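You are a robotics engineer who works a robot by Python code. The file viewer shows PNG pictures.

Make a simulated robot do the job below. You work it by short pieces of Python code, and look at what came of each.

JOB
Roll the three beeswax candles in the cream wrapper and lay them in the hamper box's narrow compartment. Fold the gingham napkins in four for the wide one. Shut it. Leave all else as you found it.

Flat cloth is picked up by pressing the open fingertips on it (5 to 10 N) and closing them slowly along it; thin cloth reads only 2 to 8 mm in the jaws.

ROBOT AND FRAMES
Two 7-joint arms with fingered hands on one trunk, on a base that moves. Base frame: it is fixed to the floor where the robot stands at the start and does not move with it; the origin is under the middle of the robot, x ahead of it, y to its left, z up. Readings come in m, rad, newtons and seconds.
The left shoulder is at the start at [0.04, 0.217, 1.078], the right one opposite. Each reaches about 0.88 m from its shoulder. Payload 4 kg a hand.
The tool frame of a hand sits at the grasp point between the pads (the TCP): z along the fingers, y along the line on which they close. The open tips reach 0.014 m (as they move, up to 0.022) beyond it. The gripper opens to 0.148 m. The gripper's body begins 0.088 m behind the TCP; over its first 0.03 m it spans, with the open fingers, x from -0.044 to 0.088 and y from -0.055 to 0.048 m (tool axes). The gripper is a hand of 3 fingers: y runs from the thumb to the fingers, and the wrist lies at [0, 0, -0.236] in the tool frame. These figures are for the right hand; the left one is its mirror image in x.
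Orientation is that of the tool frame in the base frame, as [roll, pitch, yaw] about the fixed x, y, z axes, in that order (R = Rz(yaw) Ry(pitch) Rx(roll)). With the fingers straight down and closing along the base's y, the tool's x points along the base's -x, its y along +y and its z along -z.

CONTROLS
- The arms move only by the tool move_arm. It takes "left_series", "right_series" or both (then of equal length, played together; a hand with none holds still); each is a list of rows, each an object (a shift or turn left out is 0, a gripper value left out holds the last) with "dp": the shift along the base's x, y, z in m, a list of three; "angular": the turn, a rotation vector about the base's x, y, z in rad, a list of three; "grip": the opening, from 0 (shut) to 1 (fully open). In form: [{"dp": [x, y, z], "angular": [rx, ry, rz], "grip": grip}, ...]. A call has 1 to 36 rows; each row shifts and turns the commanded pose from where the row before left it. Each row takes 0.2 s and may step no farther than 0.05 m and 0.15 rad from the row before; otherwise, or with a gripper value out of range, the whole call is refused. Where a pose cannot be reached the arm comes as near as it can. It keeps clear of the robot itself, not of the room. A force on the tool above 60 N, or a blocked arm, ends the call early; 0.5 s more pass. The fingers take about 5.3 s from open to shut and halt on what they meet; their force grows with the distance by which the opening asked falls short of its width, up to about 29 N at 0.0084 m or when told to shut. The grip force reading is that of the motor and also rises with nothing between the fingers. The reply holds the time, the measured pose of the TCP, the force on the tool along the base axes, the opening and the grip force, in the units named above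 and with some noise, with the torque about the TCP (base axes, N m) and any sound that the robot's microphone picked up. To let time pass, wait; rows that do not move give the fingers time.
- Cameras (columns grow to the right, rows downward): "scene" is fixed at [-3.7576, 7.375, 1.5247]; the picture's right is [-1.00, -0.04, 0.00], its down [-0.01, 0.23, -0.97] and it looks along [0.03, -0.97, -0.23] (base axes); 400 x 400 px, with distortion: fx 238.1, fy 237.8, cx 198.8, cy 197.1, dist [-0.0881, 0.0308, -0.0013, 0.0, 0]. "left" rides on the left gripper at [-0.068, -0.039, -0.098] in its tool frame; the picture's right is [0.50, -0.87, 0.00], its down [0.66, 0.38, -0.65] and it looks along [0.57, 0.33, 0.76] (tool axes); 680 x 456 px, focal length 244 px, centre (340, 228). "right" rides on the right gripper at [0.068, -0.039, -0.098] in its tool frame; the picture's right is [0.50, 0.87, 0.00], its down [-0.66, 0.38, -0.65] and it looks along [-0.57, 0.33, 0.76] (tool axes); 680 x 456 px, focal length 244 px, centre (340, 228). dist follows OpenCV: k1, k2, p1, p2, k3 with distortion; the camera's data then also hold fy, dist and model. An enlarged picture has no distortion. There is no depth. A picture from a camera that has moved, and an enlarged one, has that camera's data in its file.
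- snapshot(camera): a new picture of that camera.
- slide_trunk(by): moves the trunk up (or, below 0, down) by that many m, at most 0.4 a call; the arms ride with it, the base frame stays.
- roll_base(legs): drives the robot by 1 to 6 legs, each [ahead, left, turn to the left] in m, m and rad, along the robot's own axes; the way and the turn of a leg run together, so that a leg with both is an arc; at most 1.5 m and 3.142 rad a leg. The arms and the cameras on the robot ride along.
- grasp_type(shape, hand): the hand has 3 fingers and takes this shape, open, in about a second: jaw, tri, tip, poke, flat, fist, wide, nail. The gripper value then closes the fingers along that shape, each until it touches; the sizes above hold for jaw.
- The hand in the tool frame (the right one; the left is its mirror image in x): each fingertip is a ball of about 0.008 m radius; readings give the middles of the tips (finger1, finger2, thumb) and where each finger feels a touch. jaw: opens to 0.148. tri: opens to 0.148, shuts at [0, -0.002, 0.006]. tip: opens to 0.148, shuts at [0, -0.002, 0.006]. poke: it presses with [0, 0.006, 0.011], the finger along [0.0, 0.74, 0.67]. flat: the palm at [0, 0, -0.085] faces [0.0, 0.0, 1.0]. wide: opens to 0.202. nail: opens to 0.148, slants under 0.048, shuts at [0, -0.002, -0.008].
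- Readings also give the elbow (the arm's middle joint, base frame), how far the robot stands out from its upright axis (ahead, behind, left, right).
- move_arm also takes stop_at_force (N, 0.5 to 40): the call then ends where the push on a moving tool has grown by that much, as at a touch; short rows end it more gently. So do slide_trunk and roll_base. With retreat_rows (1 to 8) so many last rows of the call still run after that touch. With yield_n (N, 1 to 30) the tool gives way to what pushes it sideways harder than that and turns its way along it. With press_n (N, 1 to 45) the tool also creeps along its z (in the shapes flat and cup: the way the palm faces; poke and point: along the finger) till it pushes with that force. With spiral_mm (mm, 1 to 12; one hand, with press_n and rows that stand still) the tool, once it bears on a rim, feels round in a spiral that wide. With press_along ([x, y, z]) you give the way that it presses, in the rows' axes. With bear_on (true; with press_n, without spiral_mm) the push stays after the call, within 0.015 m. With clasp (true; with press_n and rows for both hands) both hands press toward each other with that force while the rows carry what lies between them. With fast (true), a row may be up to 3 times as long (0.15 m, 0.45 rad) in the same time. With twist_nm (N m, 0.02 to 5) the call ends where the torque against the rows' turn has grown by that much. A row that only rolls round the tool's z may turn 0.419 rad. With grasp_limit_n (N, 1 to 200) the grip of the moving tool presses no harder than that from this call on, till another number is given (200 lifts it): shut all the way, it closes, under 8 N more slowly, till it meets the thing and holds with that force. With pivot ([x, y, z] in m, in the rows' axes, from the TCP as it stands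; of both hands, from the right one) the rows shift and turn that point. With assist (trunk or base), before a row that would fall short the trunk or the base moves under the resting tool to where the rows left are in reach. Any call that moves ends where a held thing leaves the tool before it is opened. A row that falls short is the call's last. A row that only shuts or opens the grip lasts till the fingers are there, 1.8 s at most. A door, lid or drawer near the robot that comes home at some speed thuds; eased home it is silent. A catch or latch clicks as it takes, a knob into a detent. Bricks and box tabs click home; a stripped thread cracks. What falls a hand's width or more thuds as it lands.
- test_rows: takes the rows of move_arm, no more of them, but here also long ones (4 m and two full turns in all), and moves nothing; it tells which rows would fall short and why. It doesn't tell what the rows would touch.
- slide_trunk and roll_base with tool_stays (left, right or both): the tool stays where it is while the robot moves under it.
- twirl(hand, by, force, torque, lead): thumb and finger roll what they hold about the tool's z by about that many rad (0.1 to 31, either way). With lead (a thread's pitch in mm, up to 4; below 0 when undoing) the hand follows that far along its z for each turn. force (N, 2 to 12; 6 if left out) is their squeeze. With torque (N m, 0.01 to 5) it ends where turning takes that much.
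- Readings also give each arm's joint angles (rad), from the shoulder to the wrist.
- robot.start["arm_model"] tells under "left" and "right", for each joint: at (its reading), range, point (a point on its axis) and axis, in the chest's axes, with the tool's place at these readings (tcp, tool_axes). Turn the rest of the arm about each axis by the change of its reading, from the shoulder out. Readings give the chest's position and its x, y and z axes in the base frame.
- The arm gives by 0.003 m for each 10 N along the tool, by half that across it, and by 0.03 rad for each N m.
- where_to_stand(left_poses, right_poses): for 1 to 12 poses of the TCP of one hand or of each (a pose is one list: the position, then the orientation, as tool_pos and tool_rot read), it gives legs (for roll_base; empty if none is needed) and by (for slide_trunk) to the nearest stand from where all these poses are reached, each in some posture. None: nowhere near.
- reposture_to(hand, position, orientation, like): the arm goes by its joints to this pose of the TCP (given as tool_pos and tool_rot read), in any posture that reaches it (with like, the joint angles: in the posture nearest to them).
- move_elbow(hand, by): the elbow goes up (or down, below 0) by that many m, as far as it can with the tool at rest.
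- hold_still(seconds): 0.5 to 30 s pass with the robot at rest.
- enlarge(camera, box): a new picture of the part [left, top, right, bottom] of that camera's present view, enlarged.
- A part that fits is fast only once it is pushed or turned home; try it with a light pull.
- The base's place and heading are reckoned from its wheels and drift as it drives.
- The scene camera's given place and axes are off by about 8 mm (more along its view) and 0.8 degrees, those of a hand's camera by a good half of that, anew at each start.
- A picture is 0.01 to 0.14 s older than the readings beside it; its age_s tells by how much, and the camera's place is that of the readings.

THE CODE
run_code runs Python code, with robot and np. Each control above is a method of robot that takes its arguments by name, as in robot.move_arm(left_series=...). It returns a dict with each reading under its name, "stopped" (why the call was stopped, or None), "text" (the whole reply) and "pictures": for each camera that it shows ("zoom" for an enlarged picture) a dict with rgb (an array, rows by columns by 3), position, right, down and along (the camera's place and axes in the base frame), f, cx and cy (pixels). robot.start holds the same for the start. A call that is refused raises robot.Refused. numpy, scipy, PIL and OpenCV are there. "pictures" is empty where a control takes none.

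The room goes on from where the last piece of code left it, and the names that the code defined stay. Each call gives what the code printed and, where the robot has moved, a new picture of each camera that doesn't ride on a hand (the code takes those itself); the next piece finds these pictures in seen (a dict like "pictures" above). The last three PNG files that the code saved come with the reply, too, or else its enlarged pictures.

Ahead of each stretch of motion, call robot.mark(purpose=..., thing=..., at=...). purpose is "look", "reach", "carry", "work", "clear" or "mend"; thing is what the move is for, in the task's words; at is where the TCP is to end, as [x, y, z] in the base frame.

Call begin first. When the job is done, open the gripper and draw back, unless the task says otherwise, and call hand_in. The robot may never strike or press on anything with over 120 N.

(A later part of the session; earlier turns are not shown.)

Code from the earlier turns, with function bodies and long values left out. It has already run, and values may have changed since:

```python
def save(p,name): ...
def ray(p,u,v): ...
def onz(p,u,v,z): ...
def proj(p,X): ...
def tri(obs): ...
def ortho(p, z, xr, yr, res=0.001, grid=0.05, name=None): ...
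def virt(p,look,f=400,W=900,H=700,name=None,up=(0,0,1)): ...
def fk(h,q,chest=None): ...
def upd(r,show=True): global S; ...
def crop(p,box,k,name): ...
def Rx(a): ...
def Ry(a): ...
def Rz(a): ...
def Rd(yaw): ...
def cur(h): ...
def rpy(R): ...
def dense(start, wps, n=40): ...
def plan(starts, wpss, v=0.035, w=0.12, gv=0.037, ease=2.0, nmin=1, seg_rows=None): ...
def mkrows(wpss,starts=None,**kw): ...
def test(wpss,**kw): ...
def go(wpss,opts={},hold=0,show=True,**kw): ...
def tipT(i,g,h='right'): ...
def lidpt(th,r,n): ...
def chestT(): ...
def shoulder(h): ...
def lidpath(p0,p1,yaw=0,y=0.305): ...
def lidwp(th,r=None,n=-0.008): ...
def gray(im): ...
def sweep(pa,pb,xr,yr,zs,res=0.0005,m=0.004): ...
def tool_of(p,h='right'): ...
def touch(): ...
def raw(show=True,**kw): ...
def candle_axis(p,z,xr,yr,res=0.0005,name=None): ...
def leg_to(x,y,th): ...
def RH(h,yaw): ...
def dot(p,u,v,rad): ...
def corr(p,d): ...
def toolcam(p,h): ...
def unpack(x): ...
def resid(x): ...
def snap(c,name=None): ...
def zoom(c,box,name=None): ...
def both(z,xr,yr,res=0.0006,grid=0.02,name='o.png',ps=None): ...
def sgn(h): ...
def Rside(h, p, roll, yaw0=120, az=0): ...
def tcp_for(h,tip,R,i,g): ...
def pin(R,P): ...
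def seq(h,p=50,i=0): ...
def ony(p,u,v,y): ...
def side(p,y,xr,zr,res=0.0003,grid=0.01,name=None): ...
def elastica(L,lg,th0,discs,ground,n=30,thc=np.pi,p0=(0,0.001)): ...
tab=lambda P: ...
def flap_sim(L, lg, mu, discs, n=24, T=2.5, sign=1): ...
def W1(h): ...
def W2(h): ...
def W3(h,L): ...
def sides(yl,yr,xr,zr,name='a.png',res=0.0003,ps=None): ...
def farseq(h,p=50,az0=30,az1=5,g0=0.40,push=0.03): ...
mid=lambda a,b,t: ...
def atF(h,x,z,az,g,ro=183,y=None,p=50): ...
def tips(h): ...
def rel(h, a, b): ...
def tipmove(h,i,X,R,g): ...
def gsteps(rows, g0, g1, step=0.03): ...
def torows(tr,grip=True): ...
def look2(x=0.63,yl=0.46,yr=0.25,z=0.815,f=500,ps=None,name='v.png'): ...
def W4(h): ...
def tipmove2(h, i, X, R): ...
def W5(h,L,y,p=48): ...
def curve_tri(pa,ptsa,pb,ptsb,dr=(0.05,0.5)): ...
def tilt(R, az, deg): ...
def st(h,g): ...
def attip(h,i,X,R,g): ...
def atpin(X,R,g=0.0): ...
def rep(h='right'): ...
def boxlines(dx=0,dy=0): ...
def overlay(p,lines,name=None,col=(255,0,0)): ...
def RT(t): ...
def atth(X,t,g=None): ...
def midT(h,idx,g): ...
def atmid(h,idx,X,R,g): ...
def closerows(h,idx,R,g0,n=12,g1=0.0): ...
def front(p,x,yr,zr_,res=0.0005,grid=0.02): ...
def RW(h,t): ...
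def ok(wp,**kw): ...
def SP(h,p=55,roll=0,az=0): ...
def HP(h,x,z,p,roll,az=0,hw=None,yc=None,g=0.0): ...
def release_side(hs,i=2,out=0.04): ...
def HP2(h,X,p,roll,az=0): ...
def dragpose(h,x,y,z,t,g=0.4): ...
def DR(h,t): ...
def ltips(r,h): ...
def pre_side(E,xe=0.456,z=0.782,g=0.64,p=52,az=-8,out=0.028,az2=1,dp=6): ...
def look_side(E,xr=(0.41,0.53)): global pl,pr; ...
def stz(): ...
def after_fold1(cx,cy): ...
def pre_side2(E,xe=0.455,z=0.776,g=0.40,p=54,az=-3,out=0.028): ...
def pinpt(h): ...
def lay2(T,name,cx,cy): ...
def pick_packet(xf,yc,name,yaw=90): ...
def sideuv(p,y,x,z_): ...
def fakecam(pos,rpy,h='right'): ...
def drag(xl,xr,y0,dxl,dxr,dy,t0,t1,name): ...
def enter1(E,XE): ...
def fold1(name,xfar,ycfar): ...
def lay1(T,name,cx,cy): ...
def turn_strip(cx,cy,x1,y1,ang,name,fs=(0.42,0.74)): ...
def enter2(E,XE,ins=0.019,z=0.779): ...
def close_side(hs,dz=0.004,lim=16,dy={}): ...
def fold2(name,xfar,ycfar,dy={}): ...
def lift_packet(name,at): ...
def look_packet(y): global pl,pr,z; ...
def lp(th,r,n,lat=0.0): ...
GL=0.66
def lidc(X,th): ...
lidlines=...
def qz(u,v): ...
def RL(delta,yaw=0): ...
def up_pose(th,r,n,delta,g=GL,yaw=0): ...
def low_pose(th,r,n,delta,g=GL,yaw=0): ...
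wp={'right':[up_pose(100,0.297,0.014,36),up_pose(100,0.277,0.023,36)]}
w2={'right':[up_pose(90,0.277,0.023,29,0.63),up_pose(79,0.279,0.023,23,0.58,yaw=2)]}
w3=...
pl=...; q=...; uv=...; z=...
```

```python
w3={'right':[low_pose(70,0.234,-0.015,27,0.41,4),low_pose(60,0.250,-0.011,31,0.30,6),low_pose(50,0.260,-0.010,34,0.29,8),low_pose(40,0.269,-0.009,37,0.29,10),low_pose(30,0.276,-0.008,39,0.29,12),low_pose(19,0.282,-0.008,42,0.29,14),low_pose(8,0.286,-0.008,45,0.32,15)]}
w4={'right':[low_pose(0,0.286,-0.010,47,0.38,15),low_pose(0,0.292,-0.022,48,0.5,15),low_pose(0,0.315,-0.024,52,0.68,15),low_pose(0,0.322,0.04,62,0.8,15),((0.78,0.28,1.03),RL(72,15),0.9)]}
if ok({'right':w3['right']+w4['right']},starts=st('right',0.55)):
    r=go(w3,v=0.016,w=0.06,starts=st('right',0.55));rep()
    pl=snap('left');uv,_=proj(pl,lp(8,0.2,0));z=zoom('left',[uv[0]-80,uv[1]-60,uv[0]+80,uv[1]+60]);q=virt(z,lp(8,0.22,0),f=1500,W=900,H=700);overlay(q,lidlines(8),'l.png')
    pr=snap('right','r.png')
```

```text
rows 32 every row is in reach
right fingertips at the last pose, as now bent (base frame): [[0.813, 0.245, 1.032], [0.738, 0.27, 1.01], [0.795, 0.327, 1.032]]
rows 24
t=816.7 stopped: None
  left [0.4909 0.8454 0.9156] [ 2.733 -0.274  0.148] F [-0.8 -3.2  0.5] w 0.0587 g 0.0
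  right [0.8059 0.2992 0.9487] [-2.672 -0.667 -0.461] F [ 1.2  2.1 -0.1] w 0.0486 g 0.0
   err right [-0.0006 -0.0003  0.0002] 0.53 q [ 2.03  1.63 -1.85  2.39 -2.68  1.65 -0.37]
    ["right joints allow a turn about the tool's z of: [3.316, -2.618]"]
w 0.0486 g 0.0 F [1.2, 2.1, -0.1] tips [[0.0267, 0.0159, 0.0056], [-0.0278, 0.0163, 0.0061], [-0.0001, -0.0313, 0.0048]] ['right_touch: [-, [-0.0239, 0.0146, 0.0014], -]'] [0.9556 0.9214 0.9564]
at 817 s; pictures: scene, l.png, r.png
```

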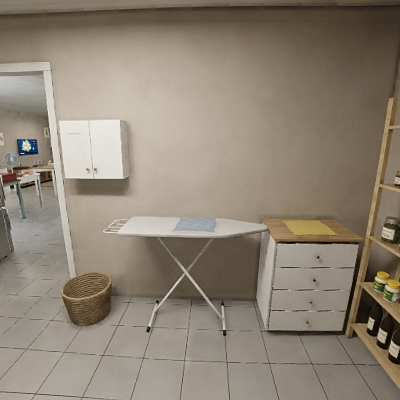

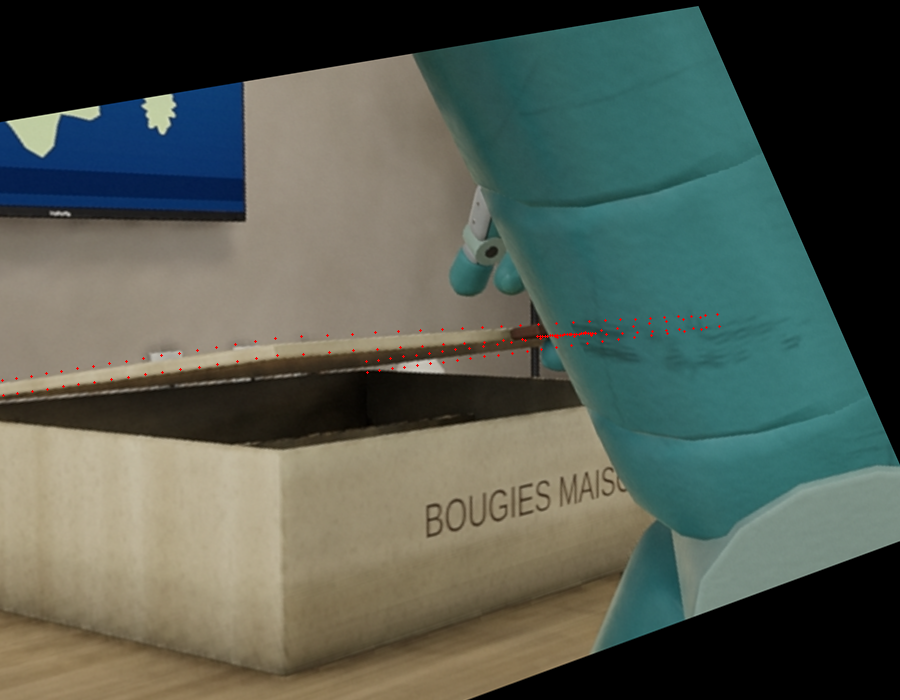

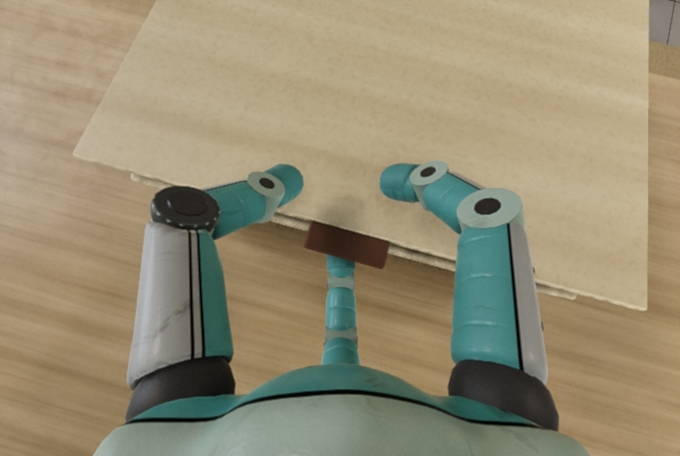

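```python
for uv in [(131,178),(576,299),(290,226),(420,260)]: print(onz(pr,*uv,0.889))
print(tips('right')[1],lp(0,0.286,-0.01))
wa={'right':[low_pose(3,0.286,-0.008,46,0.35,15),low_pose(0,0.287,-0.010,47,0.38,15),low_pose(0,0.289,-0.018,47,0.44,15)]}
if ok(wa,starts=st('right',0.32)):
    r=go(wa,v=[0.009,0.004,0.005],starts=st('right',0.32));rep();print([l for l in r['text'].split('\n') if 'sound' in l or 'thud' in l or 'click' in l])
    pl=snap('left');uv,_=proj(pl,lp(0,0.2,0));z=zoom('left',[uv[0]-80,uv[1]-60,uv[0]+80,uv[1]+60]);q=virt(z,lp(0,0.22,0),f=1500,W=900,H=700,name='l.png')
    pr=snap('right','r.png')
```

```text
[0.8038 0.4701 0.889 ]
[0.7914 0.117  0.889 ]
[0.7957 0.3393 0.889 ]
[0.7931 0.2366 0.889 ]
[0.7882 0.2948 0.9214] [0.7872 0.2955 0.88  ]
rows 6 every row is in reach
right fingertips at the last pose, as now bent (base frame): [[0.83, 0.278, 0.91], [0.79, 0.297, 0.878], [0.818, 0.332, 0.911]]
rows 11
t=819.4 stopped: None
  left [0.4907 0.8454 0.9156] [ 2.731 -0.274  0.148] F [-0.7 -3.1  0.4] w 0.0587 g 0.0
  right [0.8088 0.3017 0.9043] [-2.709 -0.628 -0.438] F [0.5 1.5 0.5] w 0.0646 g 0.1
   err right [-0.0003  0.0004  0.0003] 0.29 q [ 1.93  1.62 -1.92  2.36 -2.72  1.53 -0.28]
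    ["right joints allow a turn about the tool's z of: [3.316, -2.618]"]
w 0.0646 g 0.1 F [0.5, 1.5, 0.5] tips [[0.0353, 0.0199, 0.0056], [-0.0351, 0.0198, 0.0063], [-0.0003, -0.041, 0.0054]] [] [0.9142 0.8723 0.9141]
[]
at 819 s; pictures: scene, l.png, r.png
```

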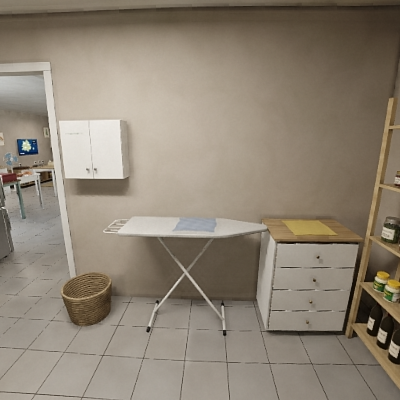

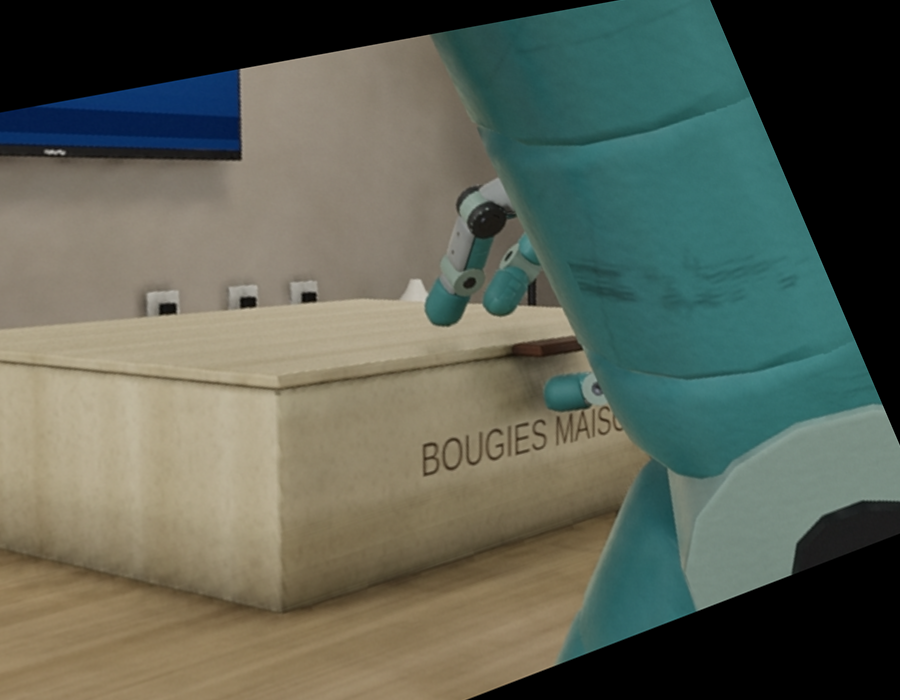

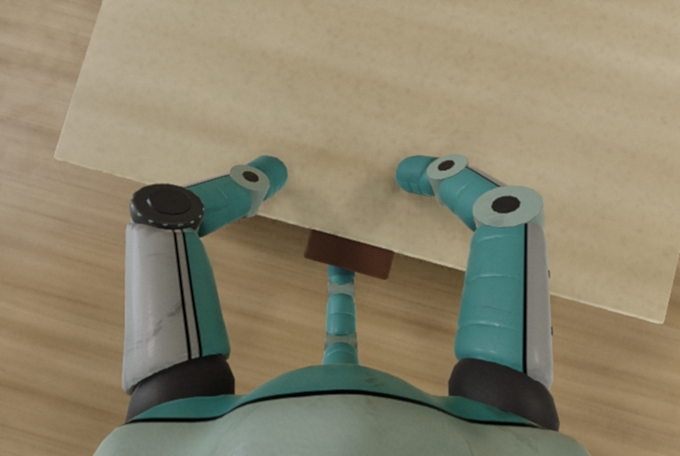

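```python
robot.mark(purpose='clear',thing='hamper box lid',at=[0.72,0.27,1.04])
cl=cur('left')
wp={'right':[low_pose(0,0.317,-0.020,52,0.66,15),low_pose(0,0.326,0.04,62,0.82,15),((0.72,0.27,1.04),RL(80,15),1.0)],
    'left':[(cl[0]+[0,0,0.015],cl[1],0.62),(cl[0]+[-0.005,0.005,0.05],cl[1],0.8),(cl[0]+[-0.01,0.015,0.10],cl[1],1.0)]}
if ok(wp):
    r=go(wp,v=0.03)
    pr=snap('right','r.png');pl=snap('left')
    uv,_=proj(pl,lp(0,0.15,-0.03));z=zoom('left',[uv[0]-90,uv[1]-60,uv[0]+90,uv[1]+60]);q=virt(z,lp(0,0.15,-0.03),f=1300,W=900,H=600,name='l.png')
    im=ortho(pr,0.897,(0.45,1.12),(-0.1,0.7),res=0.001,grid=0.05,name='o.png')
```

```text
rows 19 every row is in reach
left fingertips at the last pose, as now bent (base frame): [[0.452, 0.838, 1.009], [0.513, 0.847, 1.026], [0.481, 0.894, 0.996]]
right fingertips at the last pose, as now bent (base frame): [[0.749, 0.241, 1.037], [0.683, 0.261, 1.027], [0.733, 0.308, 1.037]]
rows 19
t=824.3 stopped: None
  left [0.4799 0.8619 1.0153] [ 2.731 -0.274  0.148] F [-1.4 -2.8 -0.5] w 0.1478 g 0.0
  right [0.7203 0.2702 1.04  ] [-3.053 -0.154 -0.299] F [0.6 1.5 0.7] w 0.1467 g 0.1
   err right [0.0003 0.0002 0.    ] 0.31 q [ 2.35  1.43 -1.72  2.06 -2.39  2.6  -1.08]
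   err left [-0.0008  0.0015 -0.0003] 0.0 q [ 2.16  0.85 -1.95  1.78 -1.28  1.39  1.45]
    ["left joints allow a turn about the tool's z of: [4.363, -1.745]", "right joints allow a turn about the tool's z of: [4.189, -2.094]"]
at 824 s; pictures: scene, r.png, l.png, o.png
```

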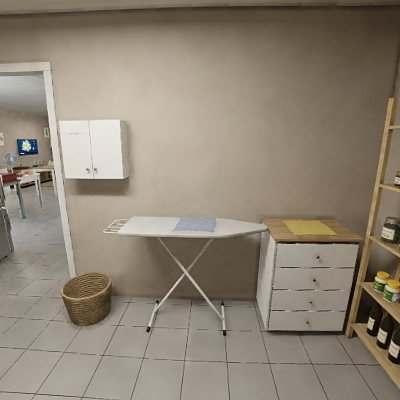

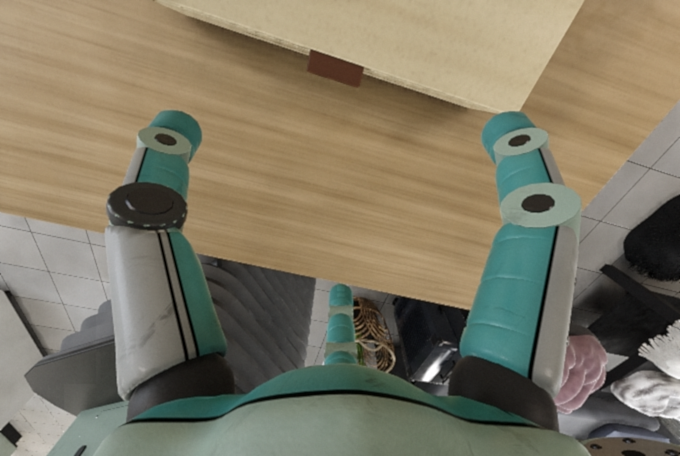

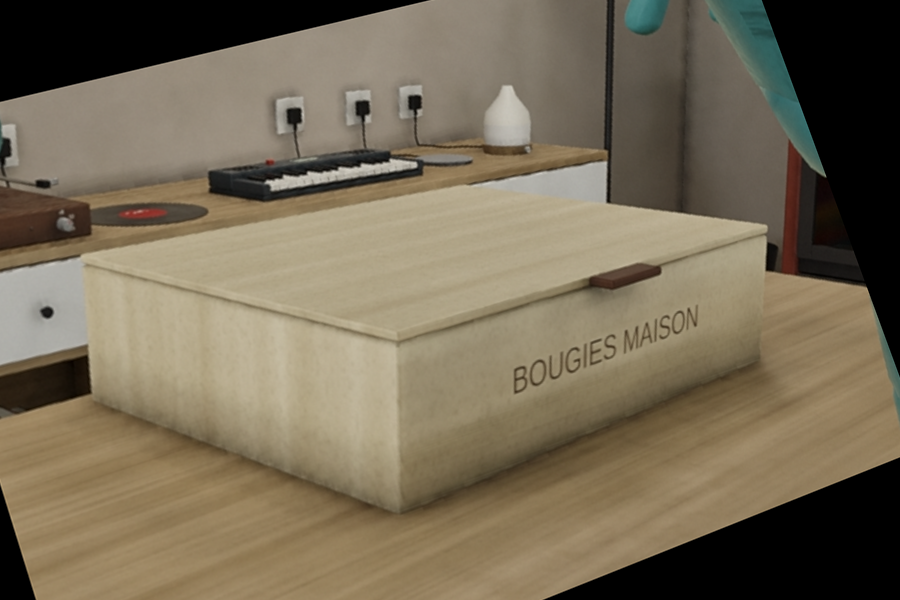

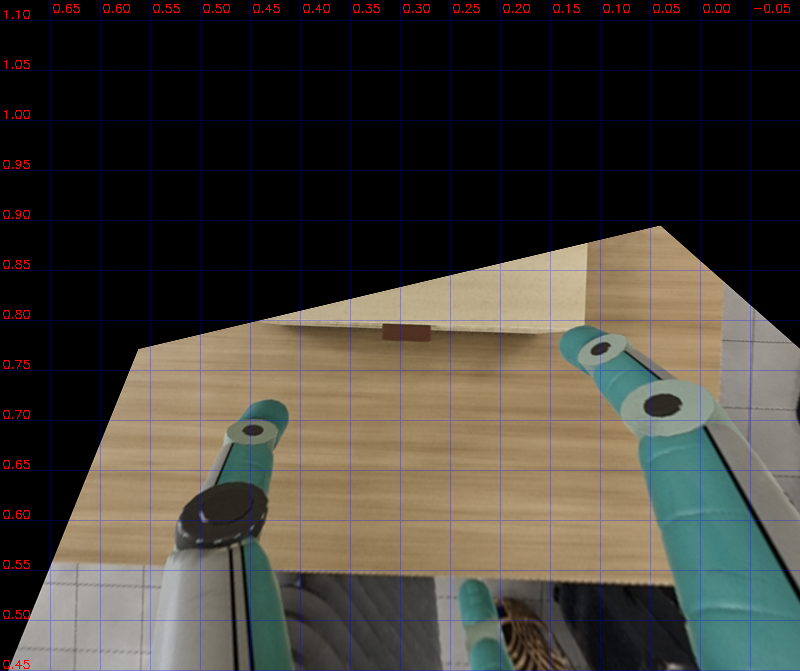

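Request:
hand_in()

```text
Handed in.
```

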